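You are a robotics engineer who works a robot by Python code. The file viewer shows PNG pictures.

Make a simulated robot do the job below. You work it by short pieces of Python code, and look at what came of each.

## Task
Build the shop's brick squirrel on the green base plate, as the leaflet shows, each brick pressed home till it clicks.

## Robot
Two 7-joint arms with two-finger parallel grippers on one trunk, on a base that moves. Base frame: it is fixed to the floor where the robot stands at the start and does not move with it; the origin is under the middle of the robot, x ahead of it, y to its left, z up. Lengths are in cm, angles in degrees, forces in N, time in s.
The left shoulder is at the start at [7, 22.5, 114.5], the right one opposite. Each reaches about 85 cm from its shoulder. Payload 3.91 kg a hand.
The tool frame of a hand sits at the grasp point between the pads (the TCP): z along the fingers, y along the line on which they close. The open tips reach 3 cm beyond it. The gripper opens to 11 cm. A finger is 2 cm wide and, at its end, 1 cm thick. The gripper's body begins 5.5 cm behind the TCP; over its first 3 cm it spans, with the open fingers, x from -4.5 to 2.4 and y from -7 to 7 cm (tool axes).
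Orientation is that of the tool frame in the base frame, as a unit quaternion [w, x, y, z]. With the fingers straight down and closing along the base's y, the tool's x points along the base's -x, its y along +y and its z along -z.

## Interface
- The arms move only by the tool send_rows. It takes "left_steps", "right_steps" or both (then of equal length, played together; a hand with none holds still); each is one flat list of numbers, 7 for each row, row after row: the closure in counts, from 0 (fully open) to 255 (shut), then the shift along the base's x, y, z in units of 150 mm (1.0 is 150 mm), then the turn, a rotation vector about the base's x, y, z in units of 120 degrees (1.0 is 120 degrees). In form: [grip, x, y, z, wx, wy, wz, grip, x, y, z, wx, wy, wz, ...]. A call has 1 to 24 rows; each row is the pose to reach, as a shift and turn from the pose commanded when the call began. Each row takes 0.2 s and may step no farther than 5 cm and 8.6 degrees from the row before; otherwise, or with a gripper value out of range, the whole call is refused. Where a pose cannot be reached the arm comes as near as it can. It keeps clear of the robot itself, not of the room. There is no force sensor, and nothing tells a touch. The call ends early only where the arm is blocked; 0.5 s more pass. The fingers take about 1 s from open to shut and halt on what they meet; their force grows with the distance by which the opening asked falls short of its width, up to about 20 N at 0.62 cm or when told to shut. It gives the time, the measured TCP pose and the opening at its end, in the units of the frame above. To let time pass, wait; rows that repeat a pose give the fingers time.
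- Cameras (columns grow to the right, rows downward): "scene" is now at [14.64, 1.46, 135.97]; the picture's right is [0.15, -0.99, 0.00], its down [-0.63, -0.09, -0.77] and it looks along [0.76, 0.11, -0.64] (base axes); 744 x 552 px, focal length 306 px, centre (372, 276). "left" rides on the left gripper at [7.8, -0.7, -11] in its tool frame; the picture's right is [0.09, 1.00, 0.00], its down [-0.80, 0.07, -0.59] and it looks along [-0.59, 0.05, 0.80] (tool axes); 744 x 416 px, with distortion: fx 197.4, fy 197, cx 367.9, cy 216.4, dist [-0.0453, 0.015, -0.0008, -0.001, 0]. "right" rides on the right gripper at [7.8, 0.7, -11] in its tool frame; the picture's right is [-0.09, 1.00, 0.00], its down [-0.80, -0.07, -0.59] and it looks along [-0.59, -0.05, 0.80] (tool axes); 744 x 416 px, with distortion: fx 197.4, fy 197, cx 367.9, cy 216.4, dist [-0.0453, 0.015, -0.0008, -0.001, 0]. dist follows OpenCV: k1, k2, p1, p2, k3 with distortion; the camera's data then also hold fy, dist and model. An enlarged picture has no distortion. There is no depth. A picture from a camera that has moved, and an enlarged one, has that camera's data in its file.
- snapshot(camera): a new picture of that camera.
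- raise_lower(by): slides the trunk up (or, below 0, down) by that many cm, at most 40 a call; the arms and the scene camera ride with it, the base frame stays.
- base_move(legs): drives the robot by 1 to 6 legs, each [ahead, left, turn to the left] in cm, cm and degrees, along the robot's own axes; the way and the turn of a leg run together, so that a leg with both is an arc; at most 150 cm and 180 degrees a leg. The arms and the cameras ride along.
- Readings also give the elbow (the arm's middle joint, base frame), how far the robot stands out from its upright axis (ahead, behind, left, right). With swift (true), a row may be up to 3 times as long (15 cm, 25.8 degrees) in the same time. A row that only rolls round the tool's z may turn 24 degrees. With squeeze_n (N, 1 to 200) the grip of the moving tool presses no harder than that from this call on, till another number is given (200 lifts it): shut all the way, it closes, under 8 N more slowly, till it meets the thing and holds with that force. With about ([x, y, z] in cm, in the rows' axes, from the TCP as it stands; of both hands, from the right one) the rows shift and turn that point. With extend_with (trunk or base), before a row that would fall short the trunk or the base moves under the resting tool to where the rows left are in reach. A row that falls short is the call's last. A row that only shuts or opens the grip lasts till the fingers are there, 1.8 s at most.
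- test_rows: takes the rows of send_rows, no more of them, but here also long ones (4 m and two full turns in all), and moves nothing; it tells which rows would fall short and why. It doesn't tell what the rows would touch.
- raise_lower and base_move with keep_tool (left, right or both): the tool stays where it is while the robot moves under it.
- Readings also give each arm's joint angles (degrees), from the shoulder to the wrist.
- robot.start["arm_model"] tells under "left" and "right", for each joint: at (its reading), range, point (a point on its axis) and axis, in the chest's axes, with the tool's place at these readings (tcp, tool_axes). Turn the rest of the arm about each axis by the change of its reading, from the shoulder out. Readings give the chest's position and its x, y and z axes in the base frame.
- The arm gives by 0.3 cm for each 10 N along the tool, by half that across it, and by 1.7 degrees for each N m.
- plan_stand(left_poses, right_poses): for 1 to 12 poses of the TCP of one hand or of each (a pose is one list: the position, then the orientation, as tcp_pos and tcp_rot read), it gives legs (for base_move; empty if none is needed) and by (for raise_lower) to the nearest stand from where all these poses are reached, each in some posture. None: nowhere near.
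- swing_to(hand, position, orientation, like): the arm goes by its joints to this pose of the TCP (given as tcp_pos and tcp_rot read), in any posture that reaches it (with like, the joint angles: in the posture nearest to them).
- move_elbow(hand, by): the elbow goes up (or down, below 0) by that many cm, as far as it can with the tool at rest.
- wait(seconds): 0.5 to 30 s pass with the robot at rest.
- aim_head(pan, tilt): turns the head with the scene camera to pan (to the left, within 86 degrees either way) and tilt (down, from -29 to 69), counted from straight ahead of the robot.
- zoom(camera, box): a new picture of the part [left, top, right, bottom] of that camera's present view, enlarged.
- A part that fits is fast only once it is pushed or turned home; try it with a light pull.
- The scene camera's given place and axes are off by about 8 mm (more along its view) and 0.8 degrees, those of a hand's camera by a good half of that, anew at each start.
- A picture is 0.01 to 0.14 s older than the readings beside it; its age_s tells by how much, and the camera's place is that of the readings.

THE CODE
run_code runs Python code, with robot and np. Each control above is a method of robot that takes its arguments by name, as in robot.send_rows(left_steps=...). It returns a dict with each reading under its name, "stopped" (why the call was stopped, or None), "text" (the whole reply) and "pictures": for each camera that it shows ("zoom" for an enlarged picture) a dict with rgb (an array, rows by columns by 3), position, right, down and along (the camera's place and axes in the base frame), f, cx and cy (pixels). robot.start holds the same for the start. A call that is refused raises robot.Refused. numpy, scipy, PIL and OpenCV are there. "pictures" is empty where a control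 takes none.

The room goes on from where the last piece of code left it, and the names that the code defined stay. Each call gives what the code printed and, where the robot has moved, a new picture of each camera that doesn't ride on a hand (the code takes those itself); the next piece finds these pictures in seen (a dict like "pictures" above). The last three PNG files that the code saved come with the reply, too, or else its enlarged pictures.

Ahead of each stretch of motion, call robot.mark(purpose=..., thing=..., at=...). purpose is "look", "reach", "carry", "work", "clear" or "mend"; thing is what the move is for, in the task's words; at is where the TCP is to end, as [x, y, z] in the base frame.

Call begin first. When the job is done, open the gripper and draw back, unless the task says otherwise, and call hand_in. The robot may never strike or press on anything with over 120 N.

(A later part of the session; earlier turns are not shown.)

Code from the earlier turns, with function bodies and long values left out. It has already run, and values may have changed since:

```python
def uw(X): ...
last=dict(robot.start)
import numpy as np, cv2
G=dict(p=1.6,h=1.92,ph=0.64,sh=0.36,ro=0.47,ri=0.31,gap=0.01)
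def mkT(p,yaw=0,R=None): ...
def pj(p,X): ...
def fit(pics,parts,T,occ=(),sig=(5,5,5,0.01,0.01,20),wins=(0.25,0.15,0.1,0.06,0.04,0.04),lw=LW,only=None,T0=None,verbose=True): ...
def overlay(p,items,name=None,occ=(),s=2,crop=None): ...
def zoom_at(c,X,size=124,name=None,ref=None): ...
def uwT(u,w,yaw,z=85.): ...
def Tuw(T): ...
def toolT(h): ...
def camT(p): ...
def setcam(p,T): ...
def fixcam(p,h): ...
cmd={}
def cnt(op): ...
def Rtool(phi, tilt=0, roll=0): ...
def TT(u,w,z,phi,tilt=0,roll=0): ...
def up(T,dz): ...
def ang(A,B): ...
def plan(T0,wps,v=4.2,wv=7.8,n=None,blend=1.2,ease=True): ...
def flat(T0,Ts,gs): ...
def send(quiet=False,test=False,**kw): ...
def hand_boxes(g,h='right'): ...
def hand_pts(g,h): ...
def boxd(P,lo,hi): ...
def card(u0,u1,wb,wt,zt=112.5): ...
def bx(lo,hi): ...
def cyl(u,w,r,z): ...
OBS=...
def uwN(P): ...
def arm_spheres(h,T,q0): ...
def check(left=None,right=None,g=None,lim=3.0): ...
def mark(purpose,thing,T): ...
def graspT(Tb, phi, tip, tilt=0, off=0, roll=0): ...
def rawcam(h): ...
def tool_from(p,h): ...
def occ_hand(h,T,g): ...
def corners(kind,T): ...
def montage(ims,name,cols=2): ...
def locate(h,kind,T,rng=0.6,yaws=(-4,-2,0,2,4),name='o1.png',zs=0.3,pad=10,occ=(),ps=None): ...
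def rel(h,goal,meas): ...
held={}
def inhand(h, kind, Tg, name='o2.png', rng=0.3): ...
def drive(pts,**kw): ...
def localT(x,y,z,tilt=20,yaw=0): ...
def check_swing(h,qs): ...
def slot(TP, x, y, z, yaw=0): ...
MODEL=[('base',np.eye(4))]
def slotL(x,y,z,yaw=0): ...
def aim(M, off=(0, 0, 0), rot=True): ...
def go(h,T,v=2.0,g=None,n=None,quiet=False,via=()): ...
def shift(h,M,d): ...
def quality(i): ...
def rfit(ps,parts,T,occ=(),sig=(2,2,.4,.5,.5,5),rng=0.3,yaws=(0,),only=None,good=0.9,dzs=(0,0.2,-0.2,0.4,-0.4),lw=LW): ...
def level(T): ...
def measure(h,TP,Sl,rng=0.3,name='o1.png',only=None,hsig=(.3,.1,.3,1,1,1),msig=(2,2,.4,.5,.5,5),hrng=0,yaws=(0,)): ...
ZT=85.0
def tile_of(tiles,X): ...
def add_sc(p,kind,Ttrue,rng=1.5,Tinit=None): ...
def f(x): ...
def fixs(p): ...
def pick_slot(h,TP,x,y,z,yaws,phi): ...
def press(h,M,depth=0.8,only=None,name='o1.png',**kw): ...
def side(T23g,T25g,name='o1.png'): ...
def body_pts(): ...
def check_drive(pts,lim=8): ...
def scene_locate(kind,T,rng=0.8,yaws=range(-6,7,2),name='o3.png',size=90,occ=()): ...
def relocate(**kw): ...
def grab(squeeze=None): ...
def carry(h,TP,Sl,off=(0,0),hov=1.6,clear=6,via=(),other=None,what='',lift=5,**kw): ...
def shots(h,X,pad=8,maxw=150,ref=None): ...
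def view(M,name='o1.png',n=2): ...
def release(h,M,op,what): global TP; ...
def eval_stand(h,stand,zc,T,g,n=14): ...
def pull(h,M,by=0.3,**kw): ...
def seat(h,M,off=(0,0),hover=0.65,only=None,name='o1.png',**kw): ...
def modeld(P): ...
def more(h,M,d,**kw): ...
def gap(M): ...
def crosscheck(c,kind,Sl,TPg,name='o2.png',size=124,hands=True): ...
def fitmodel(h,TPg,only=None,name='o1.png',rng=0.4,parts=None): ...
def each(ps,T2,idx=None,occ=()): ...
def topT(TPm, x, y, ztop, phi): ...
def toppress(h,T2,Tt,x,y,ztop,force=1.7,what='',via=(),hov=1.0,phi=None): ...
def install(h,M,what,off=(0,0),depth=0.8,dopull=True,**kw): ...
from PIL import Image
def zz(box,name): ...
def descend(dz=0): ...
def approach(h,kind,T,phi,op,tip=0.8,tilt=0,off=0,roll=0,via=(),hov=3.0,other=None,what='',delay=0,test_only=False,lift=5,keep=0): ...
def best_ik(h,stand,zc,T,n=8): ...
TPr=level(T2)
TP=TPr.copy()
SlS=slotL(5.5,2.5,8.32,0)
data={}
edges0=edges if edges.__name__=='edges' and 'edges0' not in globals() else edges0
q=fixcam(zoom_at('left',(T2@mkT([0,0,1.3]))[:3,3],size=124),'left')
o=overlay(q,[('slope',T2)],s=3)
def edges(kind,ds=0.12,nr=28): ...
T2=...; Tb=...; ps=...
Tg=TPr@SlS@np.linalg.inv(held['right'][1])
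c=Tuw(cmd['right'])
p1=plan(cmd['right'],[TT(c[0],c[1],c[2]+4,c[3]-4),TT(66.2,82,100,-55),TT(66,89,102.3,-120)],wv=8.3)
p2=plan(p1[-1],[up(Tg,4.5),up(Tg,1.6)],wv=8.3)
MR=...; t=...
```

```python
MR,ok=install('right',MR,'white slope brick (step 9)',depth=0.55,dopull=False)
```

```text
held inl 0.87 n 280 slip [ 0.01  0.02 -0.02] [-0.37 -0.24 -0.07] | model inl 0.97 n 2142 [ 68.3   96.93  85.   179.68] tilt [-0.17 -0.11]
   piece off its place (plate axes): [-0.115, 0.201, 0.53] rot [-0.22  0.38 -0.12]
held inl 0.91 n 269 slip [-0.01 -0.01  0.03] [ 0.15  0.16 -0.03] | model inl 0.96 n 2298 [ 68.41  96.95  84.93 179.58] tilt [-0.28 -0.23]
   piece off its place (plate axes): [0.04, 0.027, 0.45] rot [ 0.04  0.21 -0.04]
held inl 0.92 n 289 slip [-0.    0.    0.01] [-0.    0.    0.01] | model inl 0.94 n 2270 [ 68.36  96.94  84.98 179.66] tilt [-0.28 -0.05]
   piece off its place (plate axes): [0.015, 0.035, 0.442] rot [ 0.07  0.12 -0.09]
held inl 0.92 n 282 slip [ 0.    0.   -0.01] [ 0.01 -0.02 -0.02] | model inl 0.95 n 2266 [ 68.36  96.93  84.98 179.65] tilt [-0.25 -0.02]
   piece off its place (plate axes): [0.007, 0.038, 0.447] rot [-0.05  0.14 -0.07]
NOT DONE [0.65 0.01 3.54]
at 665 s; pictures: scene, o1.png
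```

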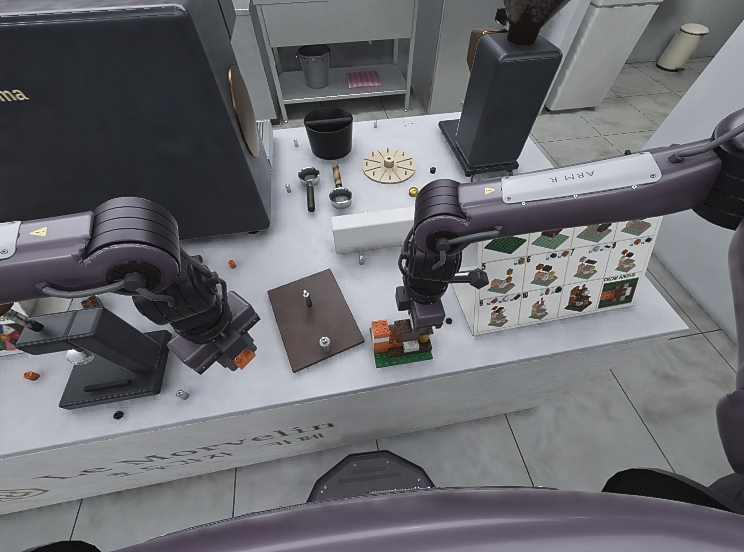

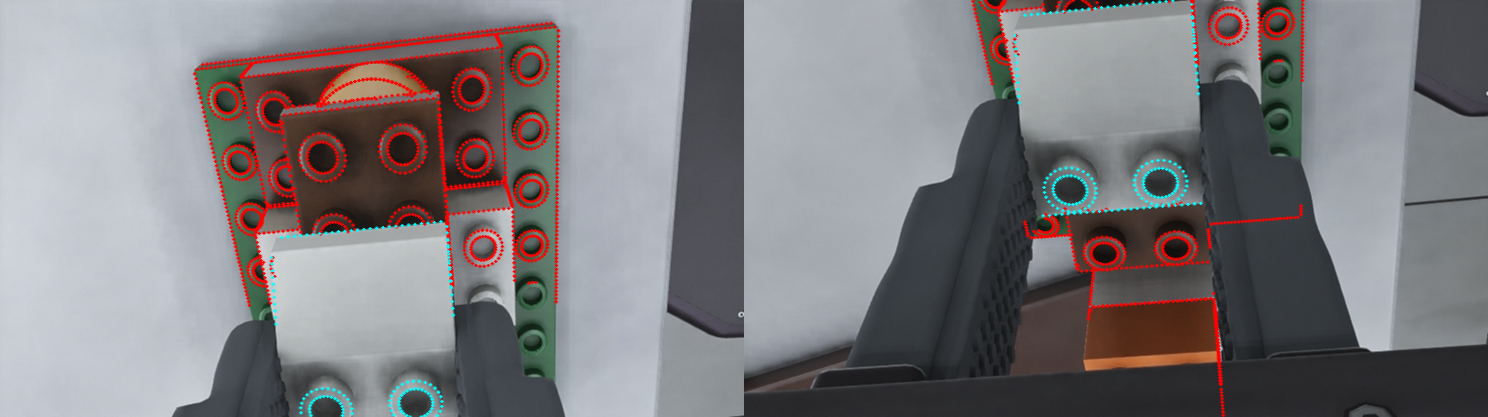

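```python
X=(MR['TP']@SlS@mkT([0,0,0.5]))[:3,3]
a=zoom_at('scene',X,size=60);b=zoom_at('left',X,size=70)
montage([cv2.convertScaleAbs(a['rgb'],alpha=1.3)[:416],cv2.convertScaleAbs(b['rgb'],alpha=1.3)[:416]],'o1.png')
print(Tuw(cmd['right']),Tuw(toolT('right')))
```

```text
[ 65.86  96.91  97.59 178.35] [ 65.65  96.97  97.91 178.4 ]
at 665 s; pictures: o1.png
```

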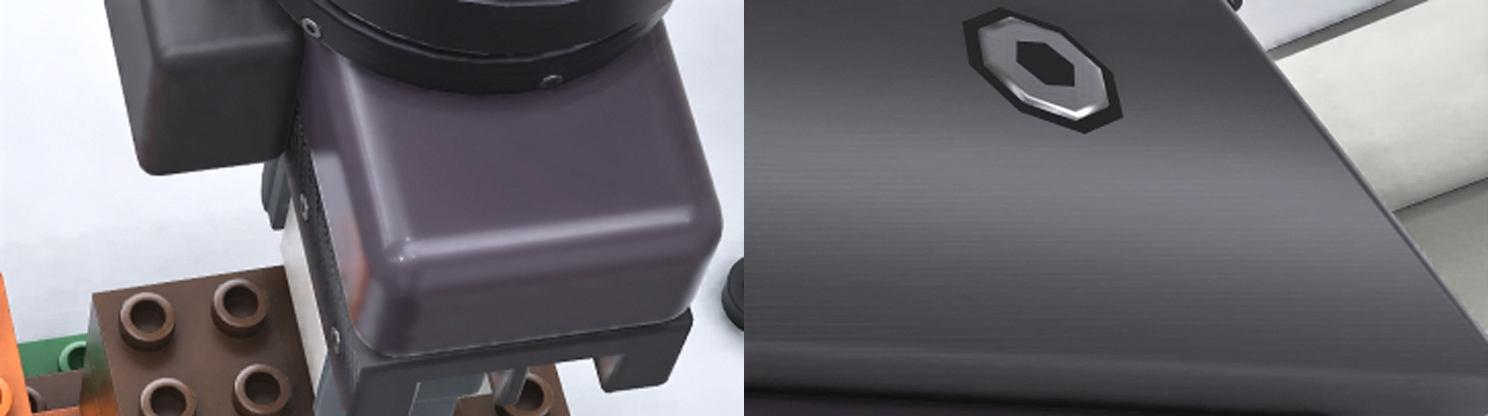

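```python
def regpic(c,M,X,size=90):
    # a picture of camera c whose pose is shifted so that the model lies at M['TP']
    p=zoom_at(c,X,size=size);p=fixs(p) if c=='scene' else fixcam(p,c)
    occ=[(b,toolT(h)) for h in cmd for b in hand_boxes(last[h+'_opening'],h)]
    T2,i=rfit([p],MODEL,M['TP'],rng=0.6,yaws=(-1,0,1),sig=(5,5,.3,.5,.5,5),occ=occ+[(held[M['h']][0],M['Tb'])])
    print('reg inl %.2f n %d'%(i['inl'],i['n']))
    D=M['TP']@np.linalg.inv(T2);q=dict(p);q=setcam(q,D@camT(p)) or q
    return q,occ
q,occ=regpic('scene',MR,(MR['TP']@slotL(3.5,2.5,6))[:3,3],size=100)
o=overlay(q,[(MODEL,MR['TP']),('slope',MR['Tb'])],s=3)
u,v=pj(q,X).astype(int)*3
Image.fromarray(np.array(o)[max(0,v-450):v+450,max(0,u-700):u+500]).save('o1.png')
```

```text
reg inl 0.96 n 3570
at 665 s; pictures: o1.png
```

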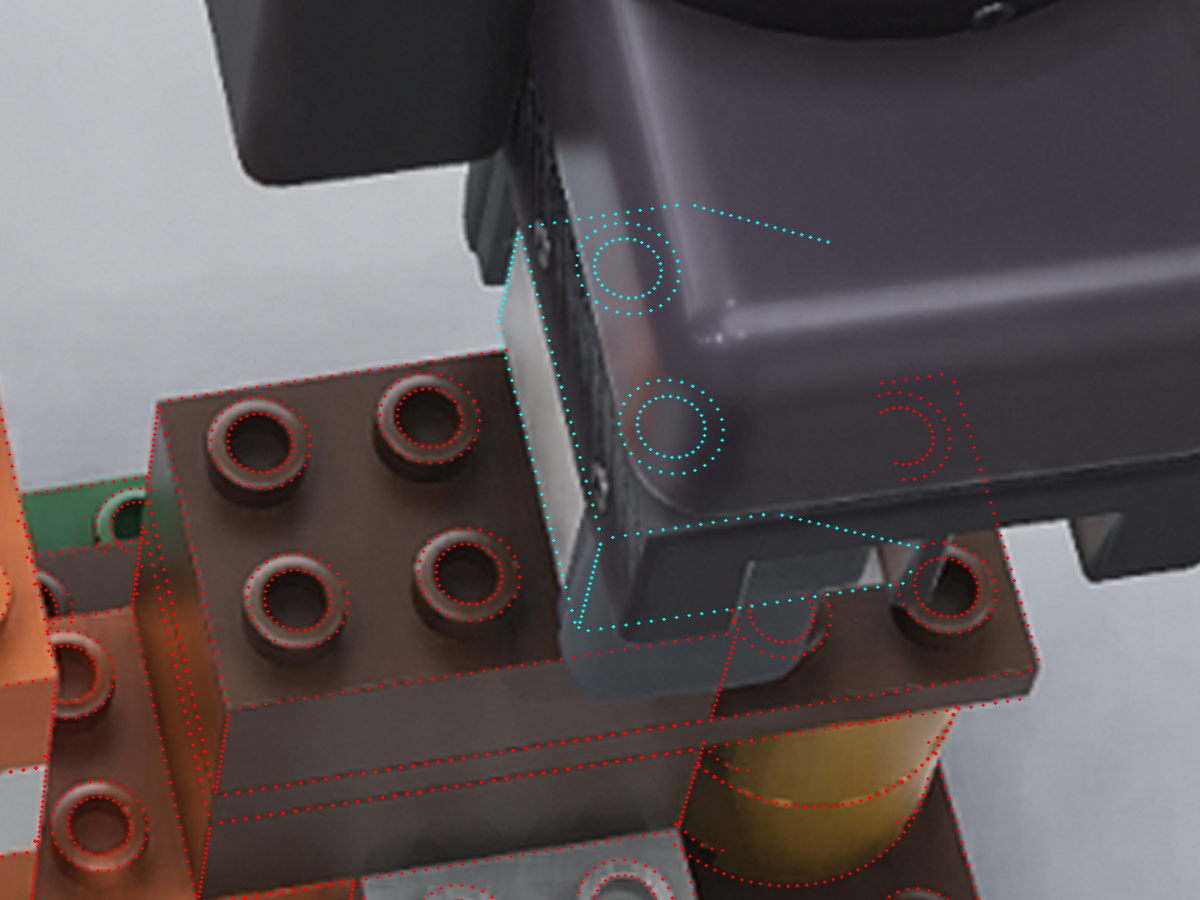

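```python
mark('work','press home: white slope brick (step 9)',cmd['right'])
go('right',shift('right',MR,(0,-0.04,-0.3)),n=2)
MR=measure('right',MR['TP'],SlS,name=None)
```

```text
right t 665.4 tcp [65.65 96.97 97.9 ] read-cmd [-0.2   0.01  0.61] ang 0.33 open 3.08
held inl 0.91 n 285 slip [-0.   -0.   -0.01] [-0.08 -0.03  0.09] | model inl 0.95 n 2261 [ 68.36  96.93  84.97 179.64] tilt [-0.25 -0.01]
   piece off its place (plate axes): [0.003, 0.048, 0.438] rot [-0.1   0.22 -0.11]
at 665 s; pictures: scene, 1121_zoom.png, 1122_zoom.png
```

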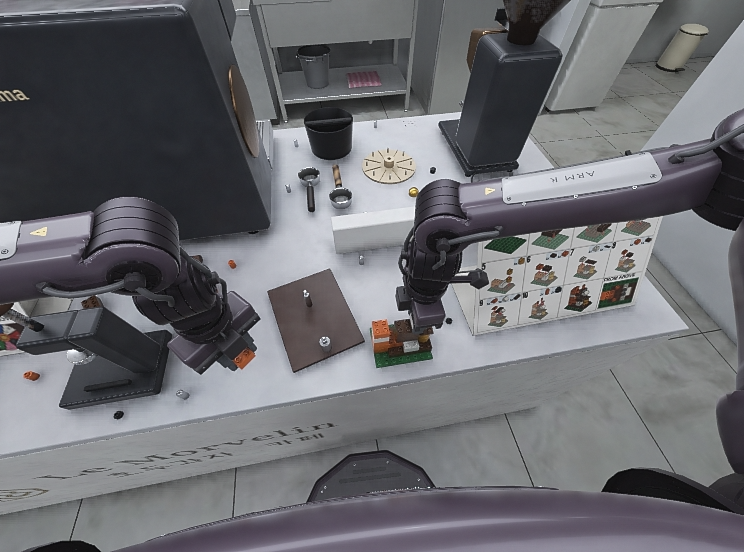

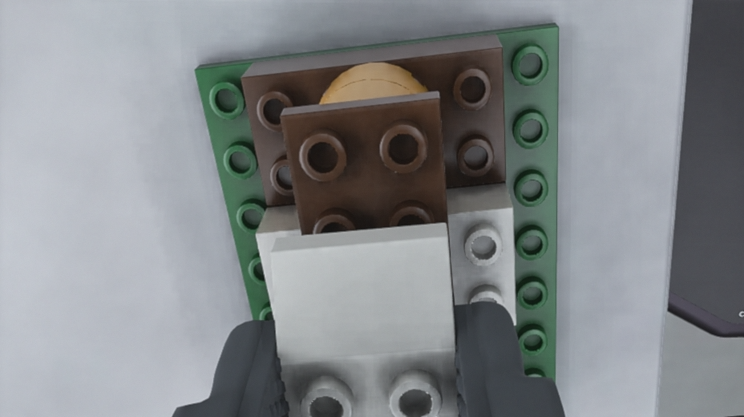

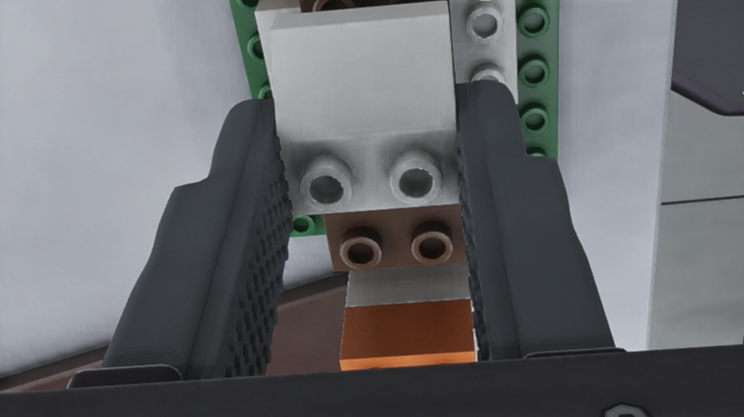

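```python
T1=shift('right',MR,(0,0.04,1.15));T2_=shift('right',MR,(0,0.04,0.62))
send(right=([T1,T1,T2_],None))
MR=measure('right',MR['TP'],SlS,name=None)
```

```text
right t 666.5 tcp [65.79 97.02 97.92] read-cmd [-0.07  0.11  0.01] ang 0.54 open 3.08
held inl 0.89 n 281 slip [ 0.    0.01 -0.  ] [-0.12 -0.01  0.06] | model inl 0.97 n 2205 [ 68.31  97.    85.01 179.61] tilt [-0.15 -0.1 ]
   piece off its place (plate axes): [-0.067, 0.066, 0.436] rot [-0.29  0.28 -0.21]
at 666 s; pictures: scene, 1126_zoom.png, 1127_zoom.png
```

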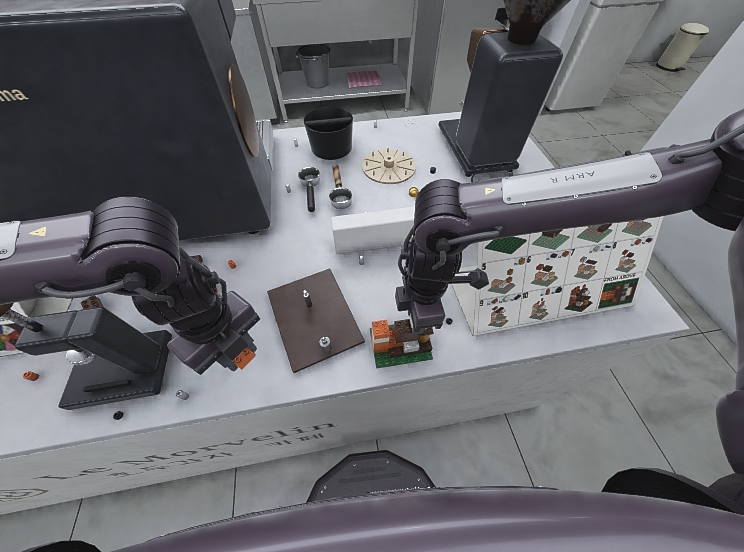

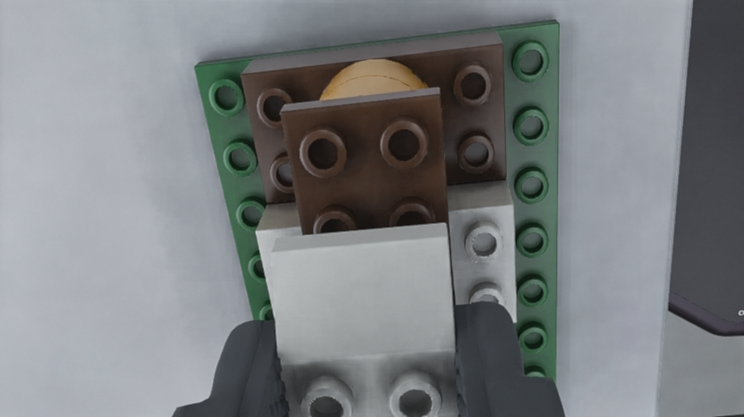

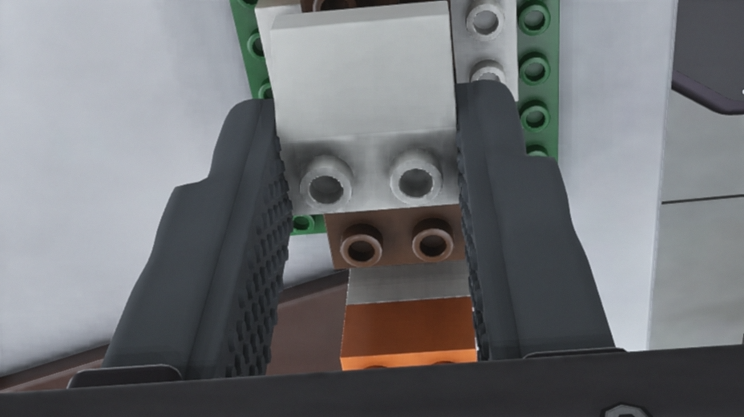

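```python
def restroke(h,M,gain=1.15,upd_=0.53,extra=0.15,bias=(0,0),**kw):
    e=M['e'];d=(-gain*e[0]+bias[0],-gain*e[1]+bias[1])
    T1=shift(h,M,(d[0],d[1],upd_));T2=shift(h,M,(d[0],d[1],0));T3=shift(h,M,(d[0],d[1],-extra))
    send(**{h:([T1,T1,T2,T3],None)})
    return measure(h,M['TP'],M['Sl'],name=None,**kw)
MR=restroke('right',MR,gain=1.3)
```

```text
right t 667.4 tcp [65.67 97.07 97.76] read-cmd [-0.1   0.07  0.  ] ang 0.36 open 3.08
held inl 0.91 n 295 slip [-0.   -0.    0.01] [ 0.05  0.09 -0.04] | model inl 0.97 n 2321 [ 68.27  96.94  85.01 179.45] tilt [-0.24 -0.08]
   piece off its place (plate axes): [-0.012, -0.043, 0.307] rot [-0.14  0.14  0.07]
at 667 s; pictures: scene, 1131_zoom.png, 1132_zoom.png
```

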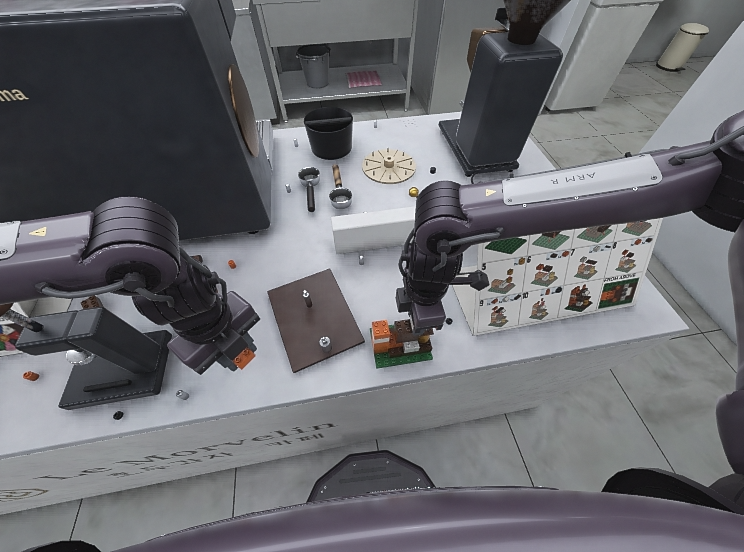

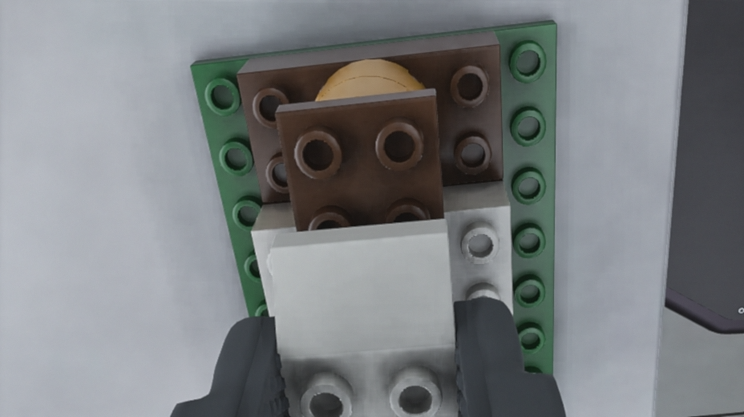

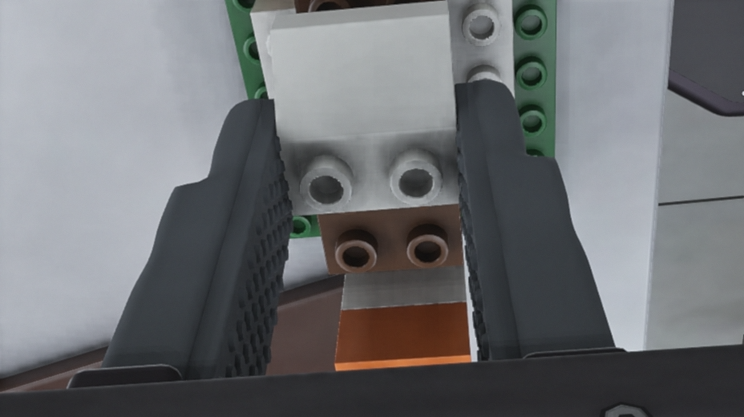

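```python
MR=press('right',MR,depth=0.6,name=None);g=gap(MR)
if g<0.045:
    MR=pull('right',MR,by=0.3);gap(MR)
view(MR)
```

```text
right t 668.3 tcp [65.73 97.09 97.35] read-cmd [-0.05  0.09  0.5 ] ang 0.46 open 3.08
held inl 0.92 n 288 slip [ 0.01  0.   -0.01] [ 0.02 -0.02 -0.  ] | model inl 0.97 n 2296 [ 68.33  97.13  85.03 179.4 ] tilt [-0.32 -0.18]
   piece off its place (plate axes): [-0.007, -0.04, 0.019] rot [-0.22  0.13  0.1 ]
   gap on axis 0.024 inl 0.54
held inl 0.92 n 298 slip [-0. -0. -0.] [0.04 0.02 0.04] | model inl 0.95 n 2118 [ 68.05  96.86  85.25 178.92] tilt [ 1.2  -0.85]
   piece off its place (plate axes): [-0.013, -0.033, -0.0] rot [-0.74  1.59  0.45]
   model lifted by 0.22
   gap on axis -0.057 inl 0.79
at 669 s; pictures: scene, o1.png
```

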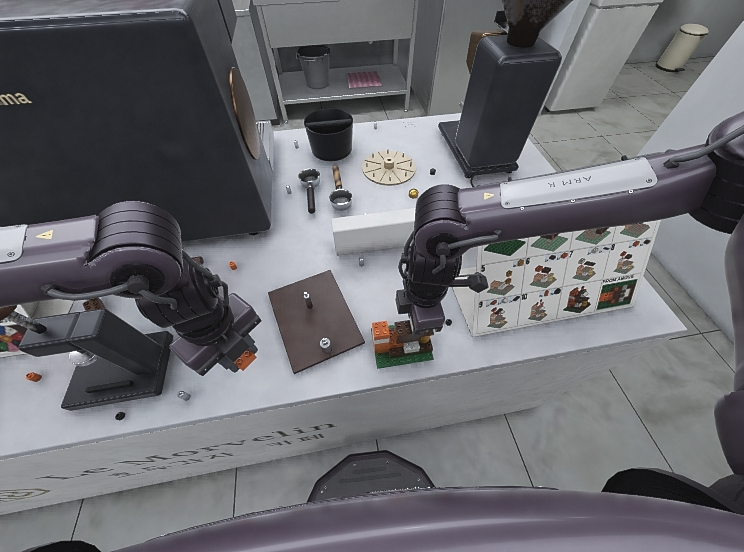

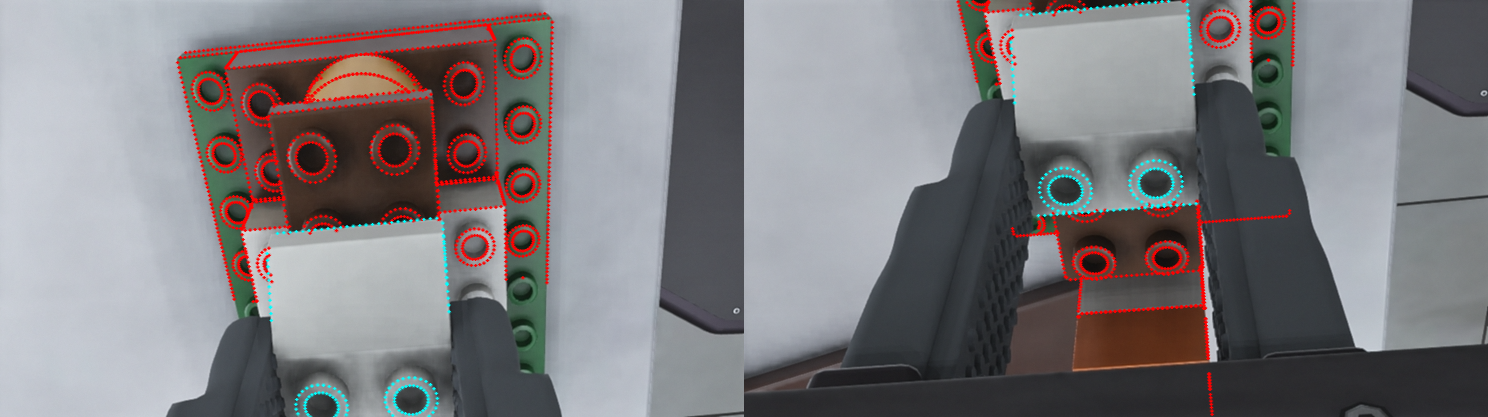

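```python
mark('work','press home: white slope brick (step 9)',cmd['right'])
go('right',shift('right',MR,(0,0,-1.05)),n=3)
TPg=level(MR['TP']);TPg[2,3]=ZT
MR=measure('right',TPg,SlS,name=None);gap(MR);view(MR)
```

```text
right t 670.3 tcp [65.66 96.96 97.55] read-cmd [-0.08 -0.03  0.83] ang 0.48 open 3.08
held inl 0.92 n 290 slip [ 0.  0. -0.] [-0.03  0.01  0.03] | model inl 0.97 n 2242 [ 68.15  96.82  84.89 178.92] tilt [-0.22 -0.22]
   piece off its place (plate axes): [-0.009, -0.031, 0.014] rot [-0.24  0.08  0.42]
   gap on axis 0.023 inl 0.60
at 670 s; pictures: scene, o1.png
```

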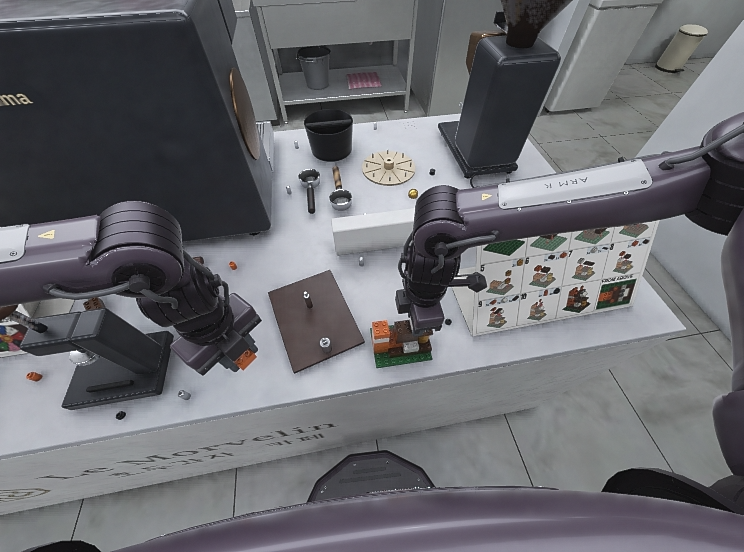

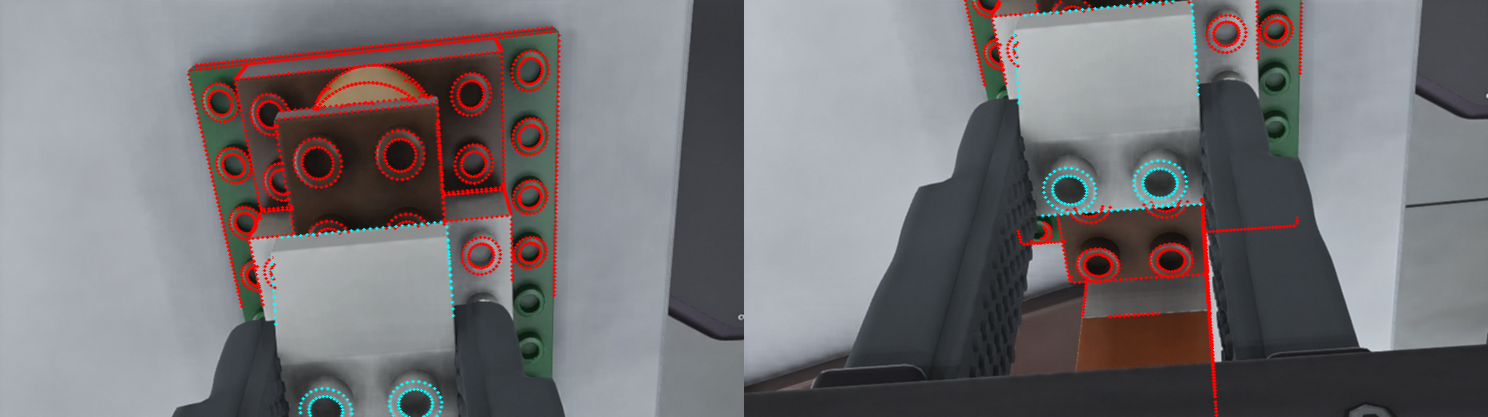

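```python
MR['give']=0.7
release('right',MR,4.6,'white slope brick (step 9)')
TPr=TP.copy();c=Tuw(TPr);TPl=uwT(c[0]-0.2,c[1]+0.1,c[3],85)
TRr=localT(32,-22,-32,tilt=0,yaw=80);print(Tuw(TRr))
pr=plan(cmd['right'],[up(cmd['right'],4.2),TRr])
SlOS=slotL(0.5,2.5,9.60,180)
TgO=TPl@SlOS@np.linalg.inv(held['left'][1]);print(Tuw(TgO))
pl=plan(cmd['left'],[up(TgO,4.2),up(TgO,1.6)])
check(left=pl+[TgO],right=pr);t=send(test=True,left=(pl,None),right=(pr,None));print(t)
for i in range(max(len(pl),len(pr))):
    a=pl[min(i,len(pl)-1)];b=pr[min(i,len(pr)-1)];print(i,np.round(Tuw(a),1),np.round(Tuw(b),1))
```

```text
[ 56.42 106.37 101.34 166.2 ]
[72.82 96.82 98.73 -1.08]
rows 10 near: {'right hand model': (0.7, 0), 'left hand model': (0.0, 9)} {'left': [90.0, 3.0, -106.0, 90.0, -75.0, 0.0, 89.0], 'right': [103.0, 60.0, -119.0, 134.0, -73.0, -7.0, 81.0]}
every row is in reach
0 [ 96.2 100.1 102.4 -42.6] [ 65.7  97.   99.6 178.3]
1 [ 92.6  99.6 102.5 -36.1] [ 64.5  98.3 101.5 176.7]
2 [ 88.9  99.1 102.6 -29.6] [ 61.9 100.9 101.5 173.4]
3 [ 85.3  98.5 102.6 -23.1] [ 59.3 103.5 101.4 169.9]
4 [ 81.6  98.  102.7 -16.6] [ 57.3 105.5 101.4 167.4]
5 [ 77.9  97.5 102.8 -10.1] [ 56.4 106.4 101.3 166.2]
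6 [ 74.4  97.  102.8  -3.8] [ 56.4 106.4 101.3 166.2]
7 [ 72.9  96.8 101.5  -1.3] [ 56.4 106.4 101.3 166.2]
8 [ 72.8  96.8 100.3  -1.1] [ 56.4 106.4 101.3 166.2]
at 671 s; pictures: scene
```

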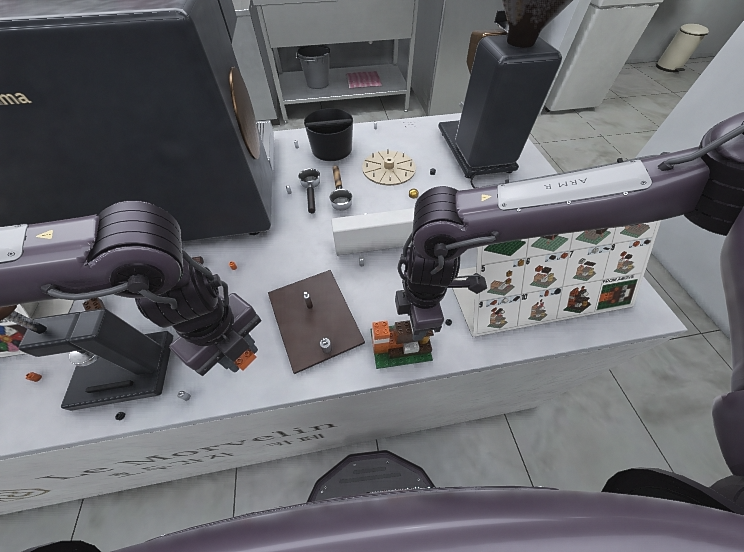

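```python
mark('carry','orange slope brick onto the tail (step 9)',TgO)
send(left=(pl,None),right=(pr,None))
ML=measure('left',TPl,SlOS,rng=0.6,yaws=(-1,0,1),name=None);view(ML)
```

```text
left t 674.1 tcp [ 72.63  97.03 100.34] read-cmd [-0.19  0.22  0.01] ang 0.38 open 3.09
right t 674.1 tcp [ 56.24 106.53 101.54] read-cmd [-0.17  0.16  0.2 ] ang 0.05 open 4.57
held inl 0.89 n 315 slip [ 0.02  0.01 -0.03] [-0.2  -0.03  0.02] | model inl 0.93 n 2608 [ 67.98  96.94  85.16 178.97] tilt [-0.05  0.03]
   piece off its place (plate axes): [0.023, -0.095, 1.728] rot [ 0.22  0.17 -0.22]
at 674 s; pictures: scene, o1.png
```

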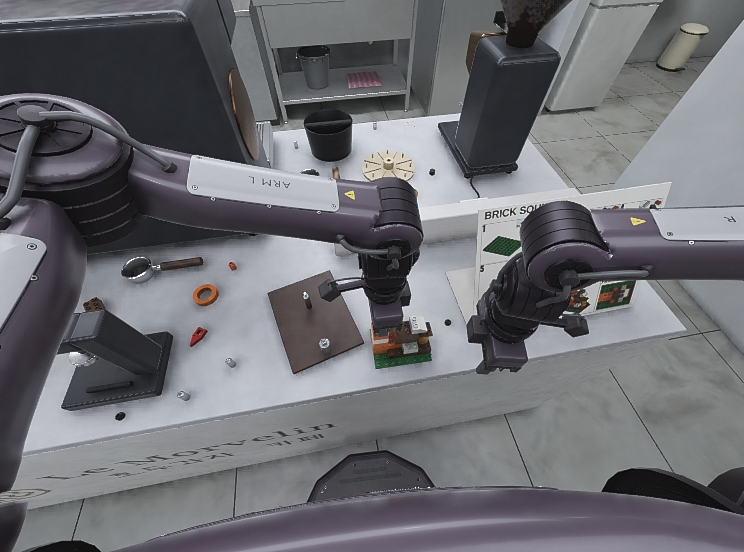

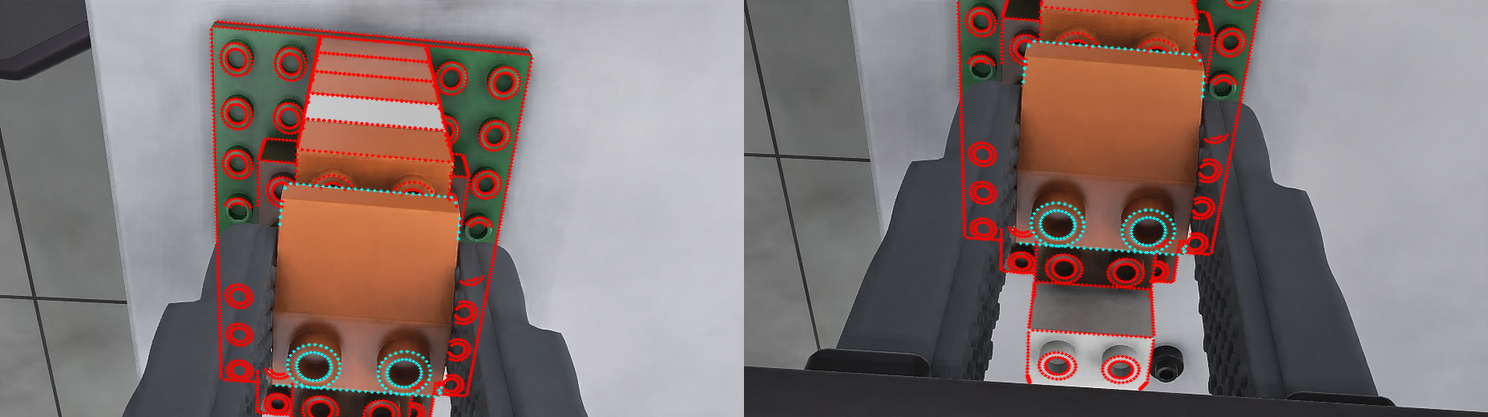

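```python
def seat(h,M,off=(0,0),hover=0.7,only=None,name=None,zok=0.375,**kw):
    Sl=M['Sl']
    go(h,aim(M,(off[0],off[1],hover)),quiet=True)
    M=measure(h,M['TP'],Sl,name=None,only=only,**kw)
    for k in range(4):
        if M['ip']['inl']<0.7 or M['ib']['inl']<0.65: print('poor fit');return M,False
        e=M['e']
        if e[2]<zok and np.abs(e[:2]).max()<0.085: return M,True
        if k==3: break
        if (np.abs(M['er']).max()>1.2 or np.abs(e[:2]).max()>0.35) and e[2]>0.5:
            go(h,aim(M,(0,0,0.6)),quiet=True)
        elif e[2]>0.5:
            T1=shift(h,M,(-e[0],-e[1],max(0.55-e[2],-0.1)));T2=shift(h,M,(-e[0],-e[1],0.25-e[2]))
            send(quiet=True,**{h:([T1,(T1+T2)/2,T2],None)})
        else:
            d=-1.2*e[:2];T1=shift(h,M,(d[0],d[1],0.75));T2=shift(h,M,(d[0],d[1],0.2));T3=shift(h,M,(d[0],d[1],-0.05))
            send(quiet=True,**{h:([T1,T1,T2,T3],None)})
        M=measure(h,M['TP'],Sl,name=None,only=only,**kw)
    return M,False
ML,ok=install('left',ML,'orange slope brick (step 9)',depth=0.8,dopull=False)
```

```text
held inl 0.92 n 320 slip [ 0.  0. -0.] [-0.14  0.08 -0.12] | model inl 0.93 n 2285 [ 67.93  96.93  85.04 178.93] tilt [-0.23  0.12]
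   piece off its place (plate axes): [-0.065, 0.006, 0.684] rot [ 0.18 -0.01  0.22]
held inl 0.92 n 324 slip [-0.  0.  0.] [-0.13  0.02 -0.11] | model inl 0.92 n 2299 [ 67.95  96.95  85.06 178.97] tilt [-0.18  0.14]
   piece off its place (plate axes): [-0.028, 0.045, 0.372] rot [ 0.34 -0.04  0.32]
left t 676.7 tcp [72.7  96.81 98.68] read-cmd [-0.1   0.09  0.99] ang 0.46 open 3.09
held inl 0.87 n 318 slip [ 0.05 -0.01 -0.07] [ 0.39  0.26 -0.05] | model inl 0.94 n 2344 [ 67.93  97.01  85.08 178.75] tilt [-0.11 -0.04]
   piece off its place (plate axes): [-0.023, 0.022, 0.042] rot [0.17 0.41 0.49]
   gap on axis 0.021 inl 0.85
OK [-0.03 -0.    3.39]
at 677 s; pictures: scene, o1.png
```

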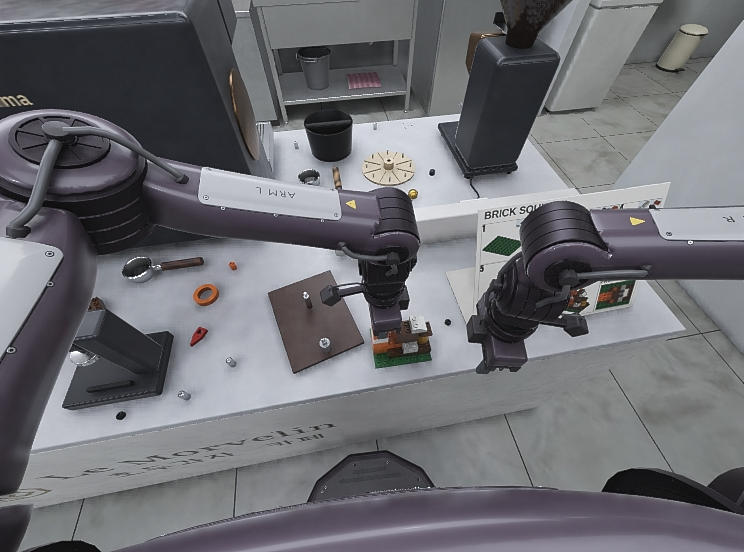

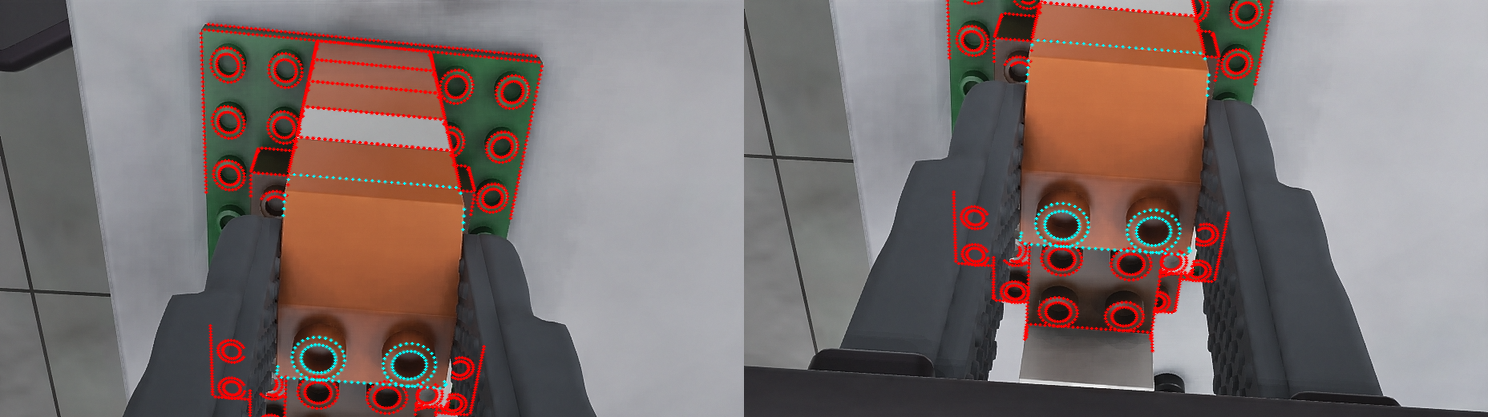

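```python
ML=pull('left',ML,by=0.35);gap(ML)
q=zoom_at('right',(ML['TP']@slotL(2.5,2.5,7))[:3,3],size=150,name='o1.png')
TC=uwT(141.2,75.5,123.2,85);Tb_=uwT(147.5,91.5,0,85);Ta_=uwT(108.3,67.8,0,85);Tp_=uwT(127.3,102.3,0,85)
for st in [(126,138,-90),(135,138,-90),(118,137.5,-70),(108,137.5,-52),(145,138,-100)]:
    print(st)
    for nm,h,T,g in [('C L33','left',TT(141.2,75.5,88.5,33),8),('C L-147','left',TT(141.2,75.5,88.5,-147),8),('C R-147','right',TT(141.2,75.5,88.5,-147),8),('C R33','right',TT(141.2,75.5,88.5,33),8),
        ('b L','left',TT(147.5,91.5,88.7,0),3.5),('b R','right',TT(147.5,91.5,88.7,180),3.5),('a R','right',TT(108.3,67.8,88.7,-120),3.5)]:
        hb,o=eval_stand(h,st,133.6,T,g,n=6);print('   ',nm,hb,o[-1:] )
```

```text
held inl 0.87 n 307 slip [ 0. -0.  0.] [0.16 0.07 0.12] | model inl 0.95 n 2336 [ 68.01  96.99  85.22 178.86] tilt [-0.91  0.33]
   piece off its place (plate axes): [-0.055, 0.014, 0.048] rot [ 0.15 -0.17  0.29]
   model lifted by 0.13
   gap on axis -0.028 inl 0.88
(126, 138, -90)
    C L33 (0.0, 'prize') [(-0.9, [85, -16, 147, 41, 41, 36, 169])]
    C L-147 (0.1, 'prize') [(-0.9, [77, 0, -123, 25, -62, 23, -113])]
    C R-147 (0.1, 'prize') []
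    C R33 (0.0, 'prize') []
    b L (3.6, 'prize') [(9.4, [98, 31, -140, 93, -43, 4, 61])]
    b R (3.6, 'prize') []
    a R (0.9, 'espresso') []
(135, 138, -90)
    C L33 (0.0, 'prize') []
    C L-147 (0.1, 'prize') [(-0.9, [60, -22, 14, 11, 52, -61, 86])]
    C R-147 (0.1, 'prize') []
    C R33 (0.0, 'prize') []
    b L (3.6, 'prize') [(9.4, [57, 30, -78, 82, -81, -27, 47])]
    b R (3.6, 'prize') [(-0.2, [62, -17, -83, 37, -77, -28, 50])]
    a R (0.9, 'espresso') []
(118, 137.5, -70)
    C L33 (0.0, 'prize') []
    C L-147 (0.1, 'prize') []
    C R-147 (0.1, 'prize') []
    C R33 (0.0, 'prize') []
    b L (3.6, 'prize') [(9.4, [56, 19, -65, 60, -82, -33, 11])]
    b R (3.6, 'prize') [(-2.5, [55, -23, -36, 19, -52, -67, 18])]
    a R (0.9, 'espresso') [(5.3, [69, 15, -51, 2, -68, -32, -66])]
(108, 137.5, -52)
    C L33 (0.0, 'prize') []
    C L-147 (0.1, 'prize') []
    C R-147 (0.1, 'prize') []
    C R33 (0.0, 'prize') []
    b L (3.6, 'prize') [(9.4, [68, -13, -45, 2, -60, -47, -45])]
    b R (3.6, 'prize') []
    a R (0.9, 'espresso') [(5.3, [37, 8, 16, 50, 62, -86, 169])]
(145, 138, -100)
    C L33 (0.0, 'prize') [(-1.4, [66, -8, -38, 6, -58, -52, 28])]
    C L-147 (0.1, 'prize') [(-0.9, [79, -11, -145, 25, -49, 39, -80])]
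    C R-147 (0.1, 'prize') []
    C R33 (0.0, 'prize') []
    b L (3.6, 'prize') [(9.4, [60, 28, -82, 84, -79, -25, 62])]
    b R (3.6, 'prize') [(1.8, [72, -12, -103, 52, -72, -9, 55])]
    a R (0.9, 'espresso') []
at 678 s; pictures: scene, o1.png
```

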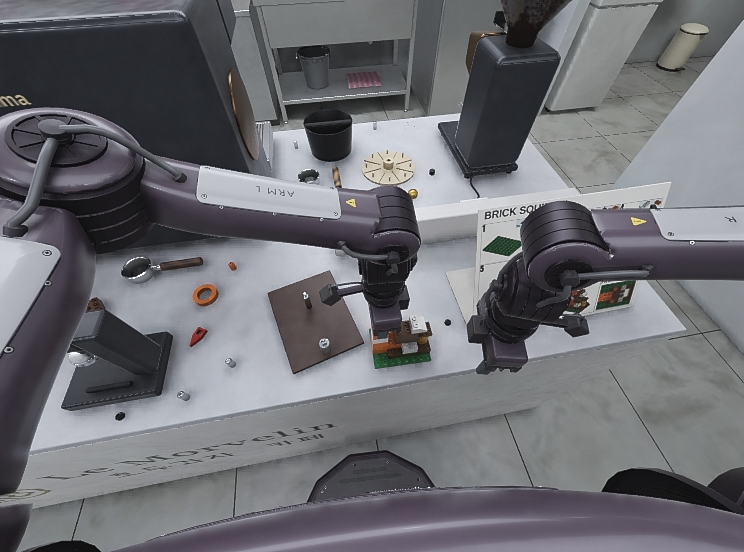

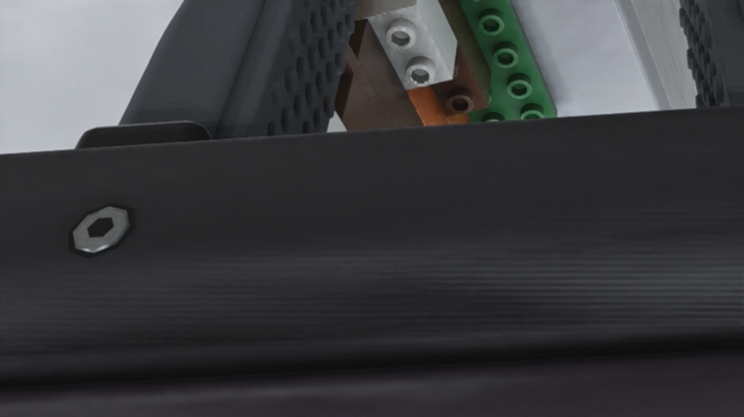

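```python
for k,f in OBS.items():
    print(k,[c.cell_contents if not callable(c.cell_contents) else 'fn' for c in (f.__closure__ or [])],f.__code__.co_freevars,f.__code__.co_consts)
for n in ['S12','S13','S14','T12','T13','S11']:
    v=globals()[n];print(n,type(v),(list(v.keys())[:5] if isinstance(v,dict) else len(v)))
def getp(v):
    return v['scene'] if 'scene' in v else v
ims=[]
for n in ['S12','S13','S14']:
    try:
        p=getp(globals()[n]);ims.append(p['rgb']);print(n,uw(np.array(p['position'])))
    except Exception as e: print(n,e)
montage(ims,'o1.png')
```

```text
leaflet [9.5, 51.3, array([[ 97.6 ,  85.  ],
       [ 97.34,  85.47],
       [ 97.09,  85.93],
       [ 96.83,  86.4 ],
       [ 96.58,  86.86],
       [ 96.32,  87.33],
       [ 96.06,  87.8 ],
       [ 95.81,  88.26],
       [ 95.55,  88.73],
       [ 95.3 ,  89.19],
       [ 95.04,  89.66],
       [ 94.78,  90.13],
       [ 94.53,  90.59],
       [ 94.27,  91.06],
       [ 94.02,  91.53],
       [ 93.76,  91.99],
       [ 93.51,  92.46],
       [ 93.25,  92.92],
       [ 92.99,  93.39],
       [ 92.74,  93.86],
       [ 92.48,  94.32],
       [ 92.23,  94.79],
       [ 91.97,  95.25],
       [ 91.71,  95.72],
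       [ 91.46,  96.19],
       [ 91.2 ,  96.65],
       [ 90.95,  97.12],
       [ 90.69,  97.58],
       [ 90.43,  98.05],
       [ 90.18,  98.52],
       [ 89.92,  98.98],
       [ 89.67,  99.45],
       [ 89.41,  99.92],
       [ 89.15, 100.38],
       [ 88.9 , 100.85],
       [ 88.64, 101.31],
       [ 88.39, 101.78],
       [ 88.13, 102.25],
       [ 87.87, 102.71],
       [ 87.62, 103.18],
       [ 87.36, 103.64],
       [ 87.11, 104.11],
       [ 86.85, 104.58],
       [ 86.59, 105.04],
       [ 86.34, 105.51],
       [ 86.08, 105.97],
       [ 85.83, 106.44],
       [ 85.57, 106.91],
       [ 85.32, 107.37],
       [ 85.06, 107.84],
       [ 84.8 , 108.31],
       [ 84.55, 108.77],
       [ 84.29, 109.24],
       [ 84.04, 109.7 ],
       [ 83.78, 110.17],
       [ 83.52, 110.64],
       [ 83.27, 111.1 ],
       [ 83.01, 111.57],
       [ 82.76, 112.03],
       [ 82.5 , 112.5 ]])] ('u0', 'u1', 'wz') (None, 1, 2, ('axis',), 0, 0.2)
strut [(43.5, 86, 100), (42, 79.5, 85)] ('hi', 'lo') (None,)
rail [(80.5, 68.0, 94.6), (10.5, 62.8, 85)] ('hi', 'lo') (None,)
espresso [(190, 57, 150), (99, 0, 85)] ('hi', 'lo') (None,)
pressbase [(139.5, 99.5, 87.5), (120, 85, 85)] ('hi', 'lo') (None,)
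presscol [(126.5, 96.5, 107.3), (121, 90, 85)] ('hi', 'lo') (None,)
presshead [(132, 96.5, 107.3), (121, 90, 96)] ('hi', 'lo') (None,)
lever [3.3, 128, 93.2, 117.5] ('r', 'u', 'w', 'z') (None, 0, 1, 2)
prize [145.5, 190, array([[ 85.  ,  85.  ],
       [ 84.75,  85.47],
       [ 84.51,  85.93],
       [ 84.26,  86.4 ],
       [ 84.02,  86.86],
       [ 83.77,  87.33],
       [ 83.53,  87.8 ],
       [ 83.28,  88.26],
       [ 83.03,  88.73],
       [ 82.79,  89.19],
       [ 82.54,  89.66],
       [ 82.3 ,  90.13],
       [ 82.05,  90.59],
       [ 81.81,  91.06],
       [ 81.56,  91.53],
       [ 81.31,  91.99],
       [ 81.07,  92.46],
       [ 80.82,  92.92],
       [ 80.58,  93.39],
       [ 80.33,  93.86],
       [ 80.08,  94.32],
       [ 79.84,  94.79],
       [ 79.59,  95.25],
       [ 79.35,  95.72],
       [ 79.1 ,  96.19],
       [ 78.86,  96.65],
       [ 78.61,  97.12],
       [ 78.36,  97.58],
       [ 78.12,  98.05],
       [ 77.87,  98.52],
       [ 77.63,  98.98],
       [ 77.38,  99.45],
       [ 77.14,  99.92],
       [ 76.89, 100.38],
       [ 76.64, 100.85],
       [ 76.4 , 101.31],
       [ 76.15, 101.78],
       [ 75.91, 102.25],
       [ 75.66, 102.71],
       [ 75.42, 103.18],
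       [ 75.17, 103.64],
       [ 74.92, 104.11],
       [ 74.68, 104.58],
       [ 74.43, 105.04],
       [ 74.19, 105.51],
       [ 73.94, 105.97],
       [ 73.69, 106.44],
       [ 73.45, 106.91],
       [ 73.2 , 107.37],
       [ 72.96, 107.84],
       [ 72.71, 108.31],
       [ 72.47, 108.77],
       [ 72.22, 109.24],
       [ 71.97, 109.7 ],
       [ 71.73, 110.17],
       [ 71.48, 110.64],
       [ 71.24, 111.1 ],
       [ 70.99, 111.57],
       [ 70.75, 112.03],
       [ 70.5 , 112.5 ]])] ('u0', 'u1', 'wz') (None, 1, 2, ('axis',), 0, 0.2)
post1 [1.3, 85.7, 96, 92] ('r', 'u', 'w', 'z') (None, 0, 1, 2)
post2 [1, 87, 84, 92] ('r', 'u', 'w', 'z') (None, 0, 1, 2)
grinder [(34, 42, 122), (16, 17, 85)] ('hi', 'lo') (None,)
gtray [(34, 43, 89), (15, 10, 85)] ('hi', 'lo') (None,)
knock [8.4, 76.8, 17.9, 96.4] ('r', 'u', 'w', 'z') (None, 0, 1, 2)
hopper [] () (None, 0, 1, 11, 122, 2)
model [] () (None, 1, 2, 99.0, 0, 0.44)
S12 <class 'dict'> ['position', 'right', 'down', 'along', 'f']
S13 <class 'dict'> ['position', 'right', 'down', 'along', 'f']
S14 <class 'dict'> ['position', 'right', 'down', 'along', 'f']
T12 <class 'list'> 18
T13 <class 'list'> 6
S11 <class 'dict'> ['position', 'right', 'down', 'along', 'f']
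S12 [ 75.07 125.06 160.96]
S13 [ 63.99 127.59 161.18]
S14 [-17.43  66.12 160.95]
at 678 s; pictures: o1.png
```

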